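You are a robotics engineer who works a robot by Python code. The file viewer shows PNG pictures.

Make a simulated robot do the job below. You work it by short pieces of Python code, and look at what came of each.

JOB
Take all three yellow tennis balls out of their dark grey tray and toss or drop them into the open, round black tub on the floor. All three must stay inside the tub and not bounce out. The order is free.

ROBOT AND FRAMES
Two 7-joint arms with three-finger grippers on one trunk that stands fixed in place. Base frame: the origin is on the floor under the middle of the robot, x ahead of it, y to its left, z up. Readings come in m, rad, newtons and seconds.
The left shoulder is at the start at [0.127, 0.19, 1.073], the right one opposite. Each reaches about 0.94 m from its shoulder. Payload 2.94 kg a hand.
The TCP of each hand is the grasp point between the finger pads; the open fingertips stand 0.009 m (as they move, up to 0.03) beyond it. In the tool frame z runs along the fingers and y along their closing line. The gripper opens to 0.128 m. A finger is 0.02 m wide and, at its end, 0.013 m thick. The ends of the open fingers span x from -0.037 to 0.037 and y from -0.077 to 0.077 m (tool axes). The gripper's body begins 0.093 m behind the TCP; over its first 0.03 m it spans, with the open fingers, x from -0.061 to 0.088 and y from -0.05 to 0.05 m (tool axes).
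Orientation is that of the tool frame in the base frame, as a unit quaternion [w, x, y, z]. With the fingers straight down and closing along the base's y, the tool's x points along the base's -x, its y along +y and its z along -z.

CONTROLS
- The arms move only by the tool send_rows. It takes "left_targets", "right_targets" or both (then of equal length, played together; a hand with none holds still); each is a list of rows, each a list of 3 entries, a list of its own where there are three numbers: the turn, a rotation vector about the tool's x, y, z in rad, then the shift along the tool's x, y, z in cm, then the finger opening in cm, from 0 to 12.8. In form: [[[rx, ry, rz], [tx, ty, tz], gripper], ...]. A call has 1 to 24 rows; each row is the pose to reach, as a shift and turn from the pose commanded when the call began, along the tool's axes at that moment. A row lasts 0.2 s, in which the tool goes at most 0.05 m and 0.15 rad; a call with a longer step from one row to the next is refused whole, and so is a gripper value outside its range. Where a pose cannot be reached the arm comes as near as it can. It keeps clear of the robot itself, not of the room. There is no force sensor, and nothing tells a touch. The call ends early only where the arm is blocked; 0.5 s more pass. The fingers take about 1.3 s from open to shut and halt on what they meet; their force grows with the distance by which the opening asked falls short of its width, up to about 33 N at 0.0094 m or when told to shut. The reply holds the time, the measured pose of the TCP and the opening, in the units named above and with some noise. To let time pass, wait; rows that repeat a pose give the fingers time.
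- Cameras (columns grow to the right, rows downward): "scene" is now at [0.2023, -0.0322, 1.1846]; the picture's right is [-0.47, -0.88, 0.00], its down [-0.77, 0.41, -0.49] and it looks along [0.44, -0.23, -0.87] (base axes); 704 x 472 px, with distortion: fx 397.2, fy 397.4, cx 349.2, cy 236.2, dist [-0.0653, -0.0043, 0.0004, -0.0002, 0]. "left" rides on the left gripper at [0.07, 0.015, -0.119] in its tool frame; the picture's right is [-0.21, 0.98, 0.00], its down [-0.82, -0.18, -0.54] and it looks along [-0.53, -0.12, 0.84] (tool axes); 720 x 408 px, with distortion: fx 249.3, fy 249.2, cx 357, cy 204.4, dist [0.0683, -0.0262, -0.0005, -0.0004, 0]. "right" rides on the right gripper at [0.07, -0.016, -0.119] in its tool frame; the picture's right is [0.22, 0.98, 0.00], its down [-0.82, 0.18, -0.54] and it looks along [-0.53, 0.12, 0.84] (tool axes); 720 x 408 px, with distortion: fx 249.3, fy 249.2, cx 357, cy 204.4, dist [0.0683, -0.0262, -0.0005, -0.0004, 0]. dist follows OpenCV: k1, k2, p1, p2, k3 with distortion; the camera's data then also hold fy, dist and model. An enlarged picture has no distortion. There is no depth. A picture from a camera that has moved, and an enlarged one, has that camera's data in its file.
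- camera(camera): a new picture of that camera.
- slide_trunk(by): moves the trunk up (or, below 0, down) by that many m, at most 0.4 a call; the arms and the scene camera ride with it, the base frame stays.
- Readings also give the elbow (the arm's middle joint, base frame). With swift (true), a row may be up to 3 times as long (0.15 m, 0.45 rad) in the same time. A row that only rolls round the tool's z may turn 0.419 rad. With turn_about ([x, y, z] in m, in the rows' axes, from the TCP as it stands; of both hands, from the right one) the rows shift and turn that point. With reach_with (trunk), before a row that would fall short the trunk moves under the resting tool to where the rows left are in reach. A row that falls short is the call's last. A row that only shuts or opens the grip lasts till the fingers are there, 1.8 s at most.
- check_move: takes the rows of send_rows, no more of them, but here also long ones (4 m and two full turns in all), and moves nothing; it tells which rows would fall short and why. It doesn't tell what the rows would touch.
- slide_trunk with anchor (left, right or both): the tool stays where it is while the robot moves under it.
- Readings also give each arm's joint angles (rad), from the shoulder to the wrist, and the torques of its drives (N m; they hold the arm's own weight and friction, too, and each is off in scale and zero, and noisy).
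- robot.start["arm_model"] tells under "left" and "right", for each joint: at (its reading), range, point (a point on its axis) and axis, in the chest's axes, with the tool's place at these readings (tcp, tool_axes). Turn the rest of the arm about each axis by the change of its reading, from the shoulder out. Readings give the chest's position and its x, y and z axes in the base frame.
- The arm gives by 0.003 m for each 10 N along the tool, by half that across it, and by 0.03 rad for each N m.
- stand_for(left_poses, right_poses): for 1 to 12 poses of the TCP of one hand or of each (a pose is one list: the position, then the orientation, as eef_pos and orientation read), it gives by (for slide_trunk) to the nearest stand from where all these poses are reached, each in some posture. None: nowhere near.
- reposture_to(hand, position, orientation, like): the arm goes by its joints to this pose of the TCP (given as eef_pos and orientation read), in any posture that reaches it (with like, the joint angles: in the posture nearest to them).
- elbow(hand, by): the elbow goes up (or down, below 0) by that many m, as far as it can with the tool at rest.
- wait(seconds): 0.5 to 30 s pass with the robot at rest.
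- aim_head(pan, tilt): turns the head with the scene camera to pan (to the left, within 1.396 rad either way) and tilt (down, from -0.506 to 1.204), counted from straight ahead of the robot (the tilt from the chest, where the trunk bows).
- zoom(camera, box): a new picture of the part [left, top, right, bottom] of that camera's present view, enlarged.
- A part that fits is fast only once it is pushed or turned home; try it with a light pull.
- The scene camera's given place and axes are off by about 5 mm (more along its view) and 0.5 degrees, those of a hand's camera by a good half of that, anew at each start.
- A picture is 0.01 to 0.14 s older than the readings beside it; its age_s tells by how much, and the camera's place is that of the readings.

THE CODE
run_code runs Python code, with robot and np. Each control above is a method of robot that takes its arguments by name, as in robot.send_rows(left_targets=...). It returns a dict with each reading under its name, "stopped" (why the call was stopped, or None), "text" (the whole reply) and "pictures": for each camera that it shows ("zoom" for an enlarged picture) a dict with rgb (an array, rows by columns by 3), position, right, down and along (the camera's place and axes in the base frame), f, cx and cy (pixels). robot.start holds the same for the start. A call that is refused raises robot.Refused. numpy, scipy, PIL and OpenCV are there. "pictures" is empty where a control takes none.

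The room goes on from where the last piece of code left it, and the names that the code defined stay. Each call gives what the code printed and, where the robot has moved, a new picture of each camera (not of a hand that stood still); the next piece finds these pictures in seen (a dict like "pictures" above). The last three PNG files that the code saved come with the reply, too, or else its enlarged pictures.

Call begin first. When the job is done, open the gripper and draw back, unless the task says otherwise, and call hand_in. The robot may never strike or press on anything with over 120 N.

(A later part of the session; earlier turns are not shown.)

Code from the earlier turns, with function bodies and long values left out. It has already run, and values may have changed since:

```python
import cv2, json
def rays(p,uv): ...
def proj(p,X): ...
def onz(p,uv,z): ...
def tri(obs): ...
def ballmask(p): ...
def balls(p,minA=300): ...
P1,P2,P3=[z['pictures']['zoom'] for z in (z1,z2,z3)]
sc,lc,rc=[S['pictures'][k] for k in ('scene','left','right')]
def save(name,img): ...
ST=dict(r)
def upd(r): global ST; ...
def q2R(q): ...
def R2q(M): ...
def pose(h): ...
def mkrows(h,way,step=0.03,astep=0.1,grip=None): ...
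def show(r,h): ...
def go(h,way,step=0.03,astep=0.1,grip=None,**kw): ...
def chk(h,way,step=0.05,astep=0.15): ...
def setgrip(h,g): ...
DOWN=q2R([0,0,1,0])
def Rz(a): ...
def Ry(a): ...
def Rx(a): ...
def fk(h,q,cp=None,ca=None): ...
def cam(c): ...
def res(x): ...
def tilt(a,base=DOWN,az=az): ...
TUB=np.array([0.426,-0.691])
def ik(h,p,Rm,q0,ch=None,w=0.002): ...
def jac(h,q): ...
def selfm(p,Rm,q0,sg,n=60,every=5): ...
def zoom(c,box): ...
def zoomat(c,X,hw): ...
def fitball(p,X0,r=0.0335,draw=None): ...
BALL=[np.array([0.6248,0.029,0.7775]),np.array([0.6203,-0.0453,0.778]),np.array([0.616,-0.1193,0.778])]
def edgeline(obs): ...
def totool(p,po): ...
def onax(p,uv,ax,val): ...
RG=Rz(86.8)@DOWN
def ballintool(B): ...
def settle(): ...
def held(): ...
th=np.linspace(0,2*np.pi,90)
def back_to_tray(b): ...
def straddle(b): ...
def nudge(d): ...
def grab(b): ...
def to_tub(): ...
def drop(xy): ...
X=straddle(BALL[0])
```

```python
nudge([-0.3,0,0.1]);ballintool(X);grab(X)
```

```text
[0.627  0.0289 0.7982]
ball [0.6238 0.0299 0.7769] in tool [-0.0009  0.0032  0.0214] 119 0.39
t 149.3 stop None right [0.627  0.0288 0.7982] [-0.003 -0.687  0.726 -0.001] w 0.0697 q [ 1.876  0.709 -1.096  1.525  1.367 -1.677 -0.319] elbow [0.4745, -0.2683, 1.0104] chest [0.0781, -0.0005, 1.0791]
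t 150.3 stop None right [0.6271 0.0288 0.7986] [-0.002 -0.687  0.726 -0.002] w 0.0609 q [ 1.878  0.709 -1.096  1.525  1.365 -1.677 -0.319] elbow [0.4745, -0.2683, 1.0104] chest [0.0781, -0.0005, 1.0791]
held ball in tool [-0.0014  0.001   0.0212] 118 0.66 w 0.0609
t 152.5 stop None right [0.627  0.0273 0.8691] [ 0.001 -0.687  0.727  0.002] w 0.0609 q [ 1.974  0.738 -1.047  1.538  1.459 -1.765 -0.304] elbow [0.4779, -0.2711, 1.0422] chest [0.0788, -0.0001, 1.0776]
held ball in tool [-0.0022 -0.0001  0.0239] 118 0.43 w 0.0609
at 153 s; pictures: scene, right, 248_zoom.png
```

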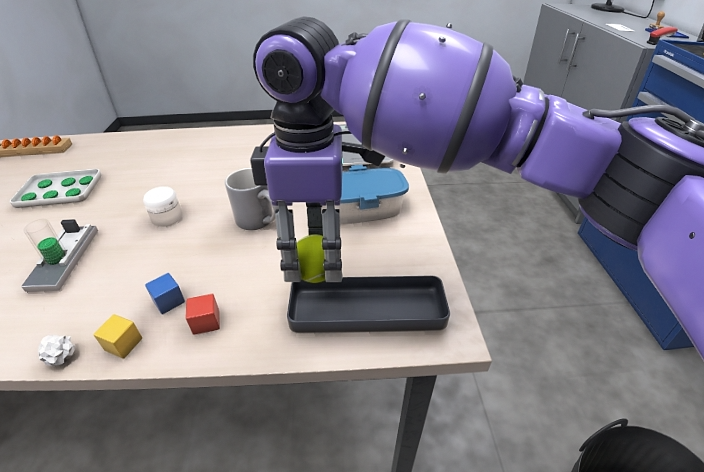

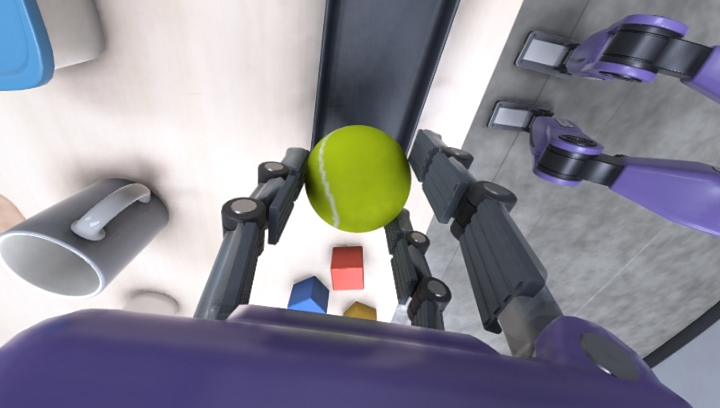

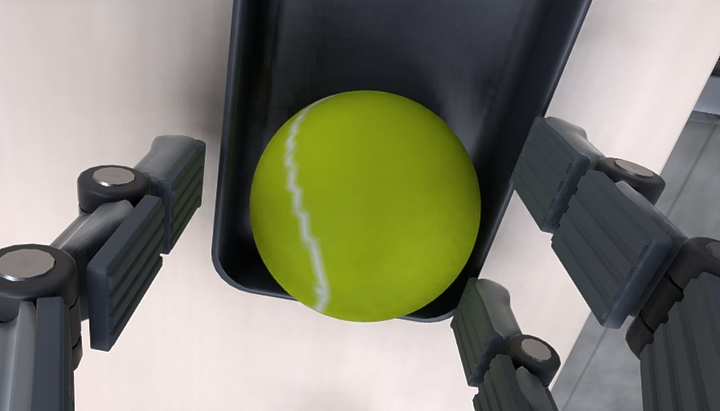

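```python
to_tub()
p=cam('right')
for b_ in balls(p,100): print(b_[2],onz(p,[b_[2]],0.04))
```

```text
t 159.0 stop None right [ 0.5203 -0.6372  0.8741] [ 0.     0.     1.    -0.002] w 0.0609 q [ 1.358  1.913 -1.014  1.285  1.916 -1.386 -0.208] elbow [0.2008, -0.5387, 1.1634] chest [0.0761, 0.0001, 1.0838]
held ball in tool [-0.0012  0.0005  0.0233] 118 0.31 w 0.0609
t 162.9 stop None right [ 0.5184 -0.6368  0.5959] [-0.003  0.001  1.    -0.002] w 0.0609 q [ 1.215  2.255 -1.021  1.503  2.239 -1.114 -0.335] elbow [0.235, -0.511, 0.9629] chest [0.152, 0.0004, 0.8108]
t 162.9 stop None left [0.2615 0.7383 0.609 ] [ 0.    -0.422  0.906  0.001] w 0.1279 q [ 1.426  2.555 -1.777  1.513  2.613 -0.963 -0.204] elbow [0.1382, 0.4726, 1.0179] chest [0.152, 0.0004, 0.8108]
held ball in tool [-0.0028 -0.0003  0.025 ] 119 0.41 w 0.0609
t 165.8 stop None right [ 0.4281 -0.6925  0.3283] [ 0.047  0.001  0.994 -0.094] w 0.0609 q [ 1.018  1.932 -1.4    1.515  1.944 -0.305 -0.15 ] elbow [0.2709, -0.5462, 0.8518] chest [0.152, 0.0005, 0.8108]
held ball in tool [-0.0016  0.0014  0.0198] 106 0.3 w 0.0609
[380.0764  69.9792] [[ 0.4124 -0.7221  0.04  ]]
[359.8261 176.7689] [[ 0.5901 -0.7128  0.04  ]]
at 166 s; pictures: scene, right, left
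```

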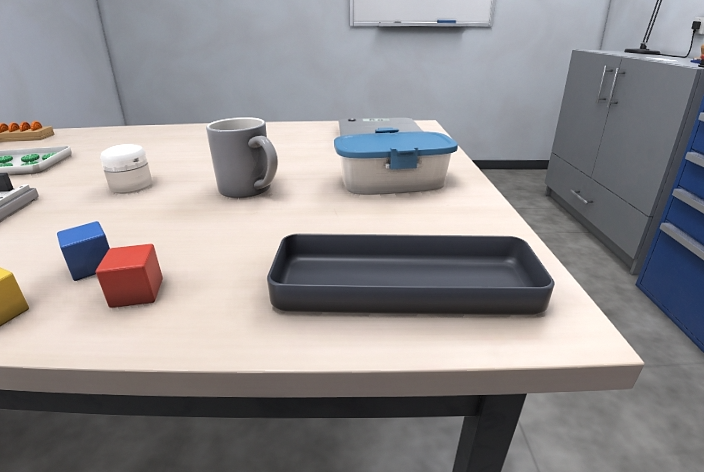

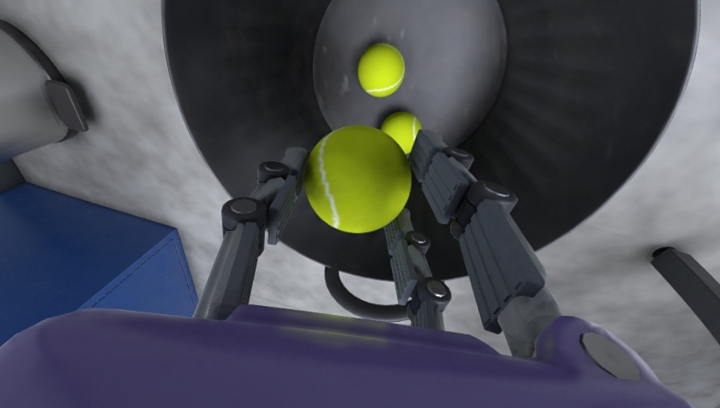

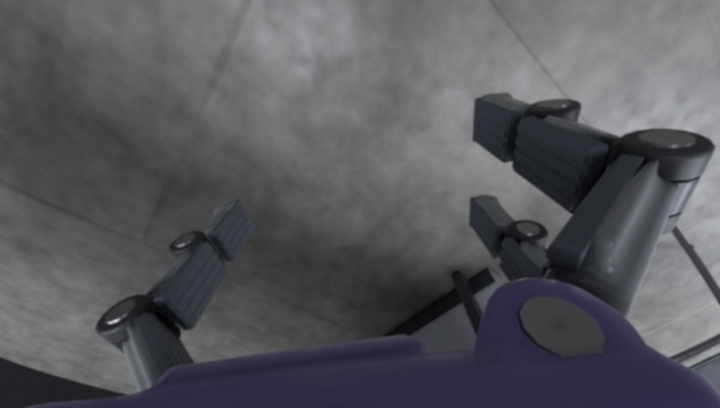

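```python
drop((0.43,-0.658))
```

```text
4 every row is in reach
t 168.4 stop None right [ 0.4294 -0.6568  0.1453] [ 0.038  0.     0.996 -0.079] w 0.0609 q [ 0.969  1.454 -1.347  1.094  1.813 -0.291 -0.108] elbow [0.2894, -0.5323, 0.6773] chest [0.1509, -0.0002, 0.8084]
held ball in tool [-0.0031 -0.0004  0.0216] 119 0.3 w 0.0609
t 169.1 stop None right [ 0.4295 -0.6568  0.1454] [ 0.038  0.     0.996 -0.079] w 0.0855 q [ 0.969  1.456 -1.347  1.096  1.812 -0.29  -0.106] elbow [0.2903, -0.5312, 0.6814] chest [0.1509, -0.0003, 0.8084]
t 174.5 stop None right [ 0.4394 -0.682   0.452 ] [ 0.021 -0.001  0.999 -0.046] w 0.0855 q [ 1.18   2.189 -1.405  1.602  2.265 -0.611 -0.459] elbow [0.2413, -0.5232, 0.9329] chest [0.1524, 0.0002, 0.8038]
at 174 s; pictures: scene, right, a.png
```

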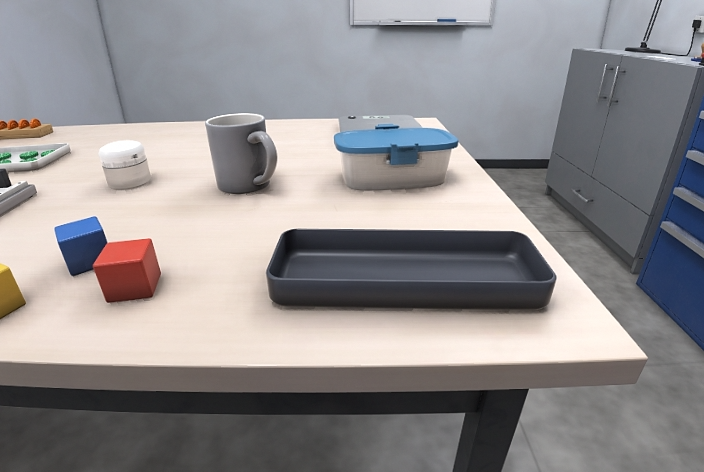

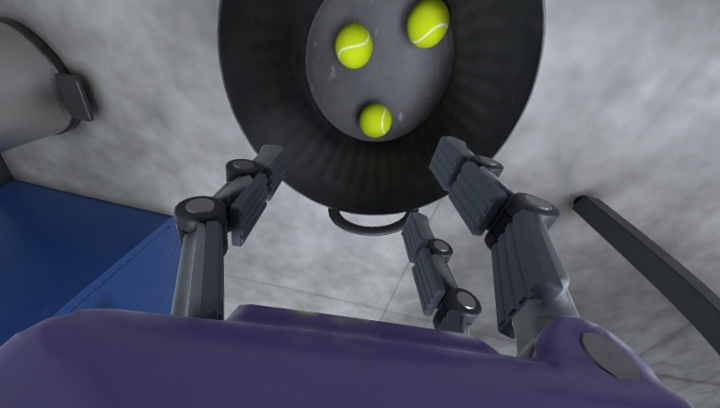

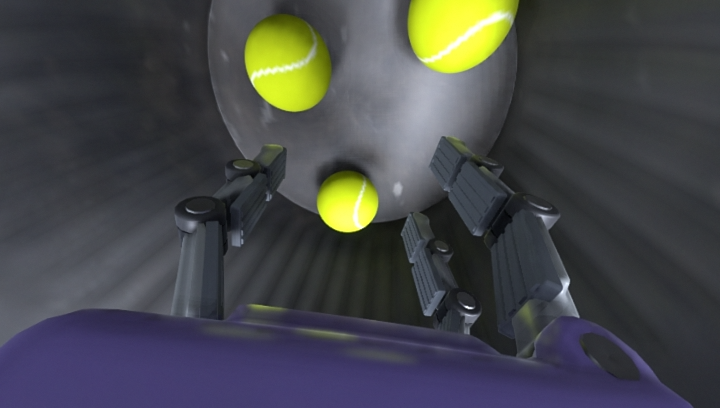

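```python
go('right',[((0.48,-0.64,0.60),DOWN)],grip=12.8)
r=upd(robot.slide_trunk(by=0.27));show(r,'right');show(r,'left')
upd(robot.aim_head(pan=-0.494,tilt=1.052));upd(robot.wait(seconds=3))
a=zoomat('right',[*TUB,0.1],110);upd(robot.wait(seconds=2));b_=zoomat('right',[*TUB,0.1],110)
for p in (a,b_): print([np.round(onz(p,[x[2]],0.04)[0],3) for x in balls(p,100)])
save('cmp.png',np.hstack([sc['rgb'],cam('scene')['rgb']]));save('tub.png',b_['rgb'])
```

```text
t 176.2 stop None right [ 0.4806 -0.6387  0.5958] [ 0.003 -0.001  1.    -0.001] w 0.1274 q [ 1.243  2.361 -1.148  1.6    2.323 -1.03  -0.419] elbow [0.2127, -0.4962, 0.9865] chest [0.1524, 0.0002, 0.8039]
t 180.0 stop None right [ 0.4803 -0.639   0.8668] [ 0.003 -0.001  1.    -0.001] w 0.1274 q [ 1.101  2.087 -0.913  1.41   2.096 -1.251 -0.267] elbow [0.1729, -0.5277, 1.195] chest [0.0789, 0.0001, 1.0656]
t 180.0 stop None left [0.2611 0.7378 0.8787] [-0.001 -0.422  0.906  0.002] w 0.1279 q [ 1.285  2.419 -1.599  1.452  2.447 -1.066  0.014] elbow [0.0762, 0.4938, 1.2563] chest [0.0789, 0.0001, 1.0656]
[array([ 0.343, -0.625,  0.04 ]), array([ 0.397, -0.741,  0.04 ]), array([ 0.51 , -0.671,  0.04 ])]
[array([ 0.343, -0.625,  0.04 ]), array([ 0.397, -0.741,  0.04 ]), array([ 0.51 , -0.671,  0.04 ])]
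at 186 s; pictures: scene, right, left, cmp.png, tub.png
```

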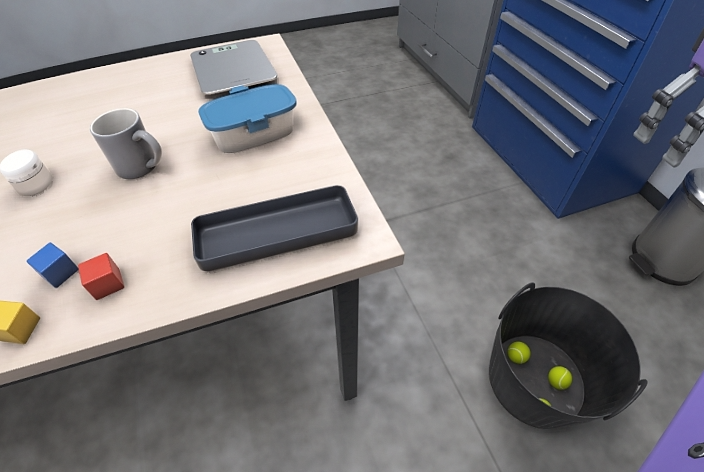

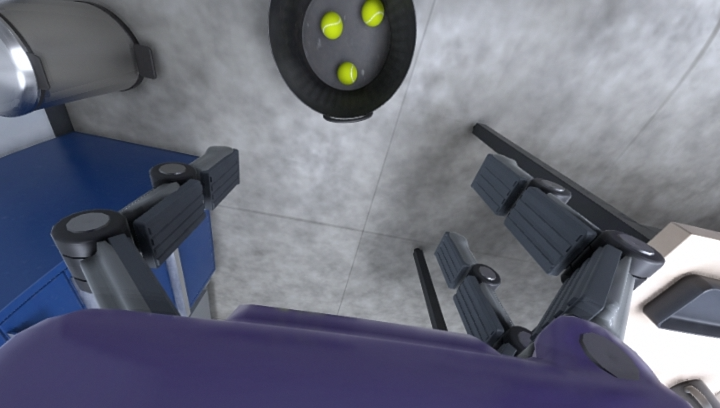

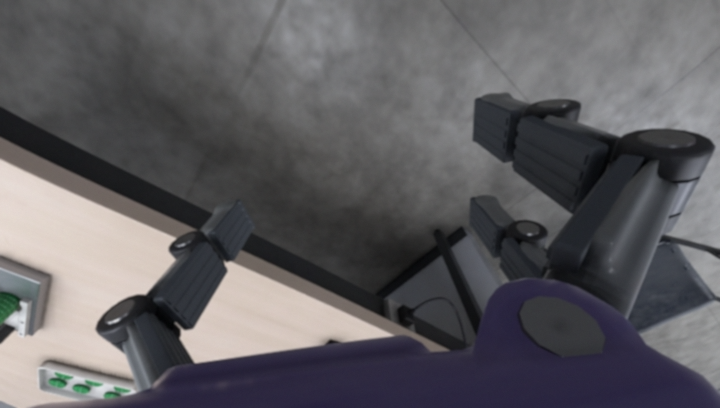

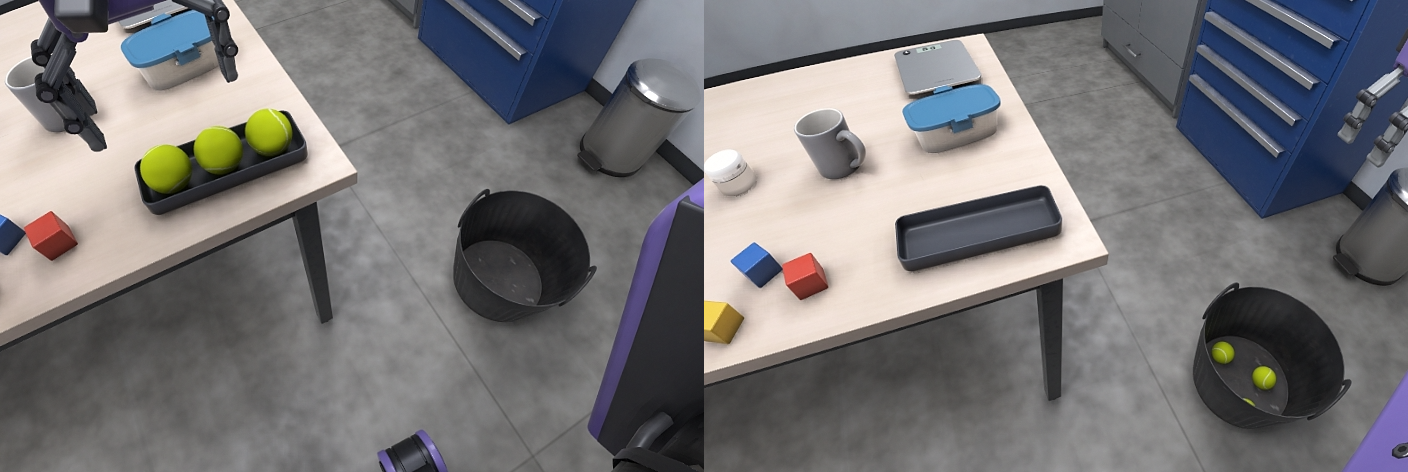

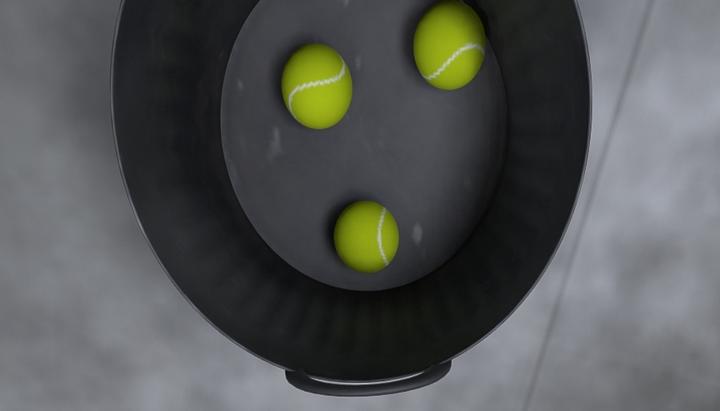

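```python
print('head',ST['head pan, tilt'])
p=seen['scene']
print('tray corners now',onz(p,[(201,259),(357,221),(192,219),(343,186)],0.757))
print('tray corners start',onz(P1,[(122,368),(577,201),(85,250),(522,104)],0.757))
im=seen['right']['rgb'].copy()
for uv in proj(seen['right'],np.c_[TUB[0]+.177*np.cos(th),TUB[1]+.177*np.sin(th),0*th+.249]):
    cv2.circle(im,(int(uv[0]),int(uv[1])),1,(255,0,0),-1)
save('a.png',im)
r=upd(robot.aim_head(pan=-0.2,tilt=0.7));print(r['stopped'],r['head pan, tilt'])
```

```text
head [-0.339, 0.876]
tray corners now [[ 0.5877  0.058   0.757 ]
 [ 0.5821 -0.1663  0.757 ]
 [ 0.6676  0.0631  0.757 ]
 [ 0.6594 -0.1711  0.757 ]]
tray corners start [[ 0.5866  0.064   0.757 ]
 [ 0.5796 -0.1639  0.757 ]
 [ 0.6654  0.0626  0.757 ]
 [ 0.6561 -0.1673  0.757 ]]
None [-0.201, 0.7]
at 187 s; pictures: scene, a.png
```

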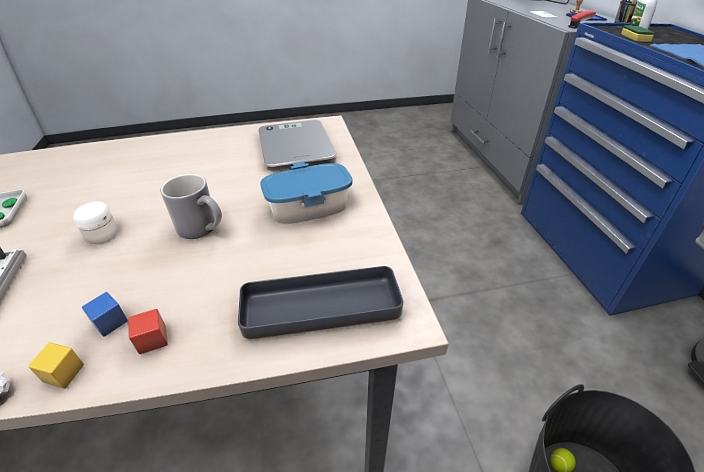

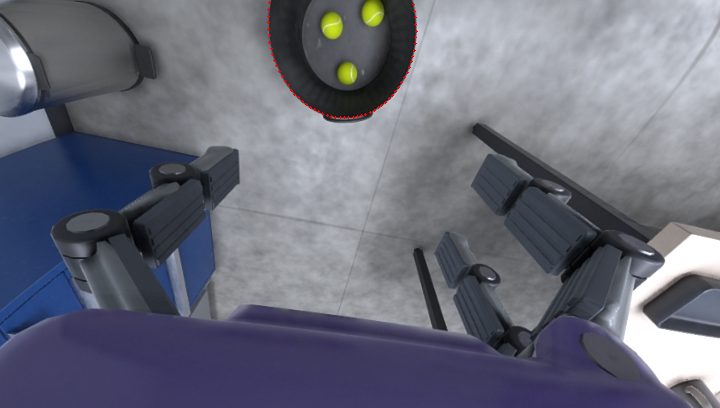

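Request:
hand_in()

```text
Handed in.
```

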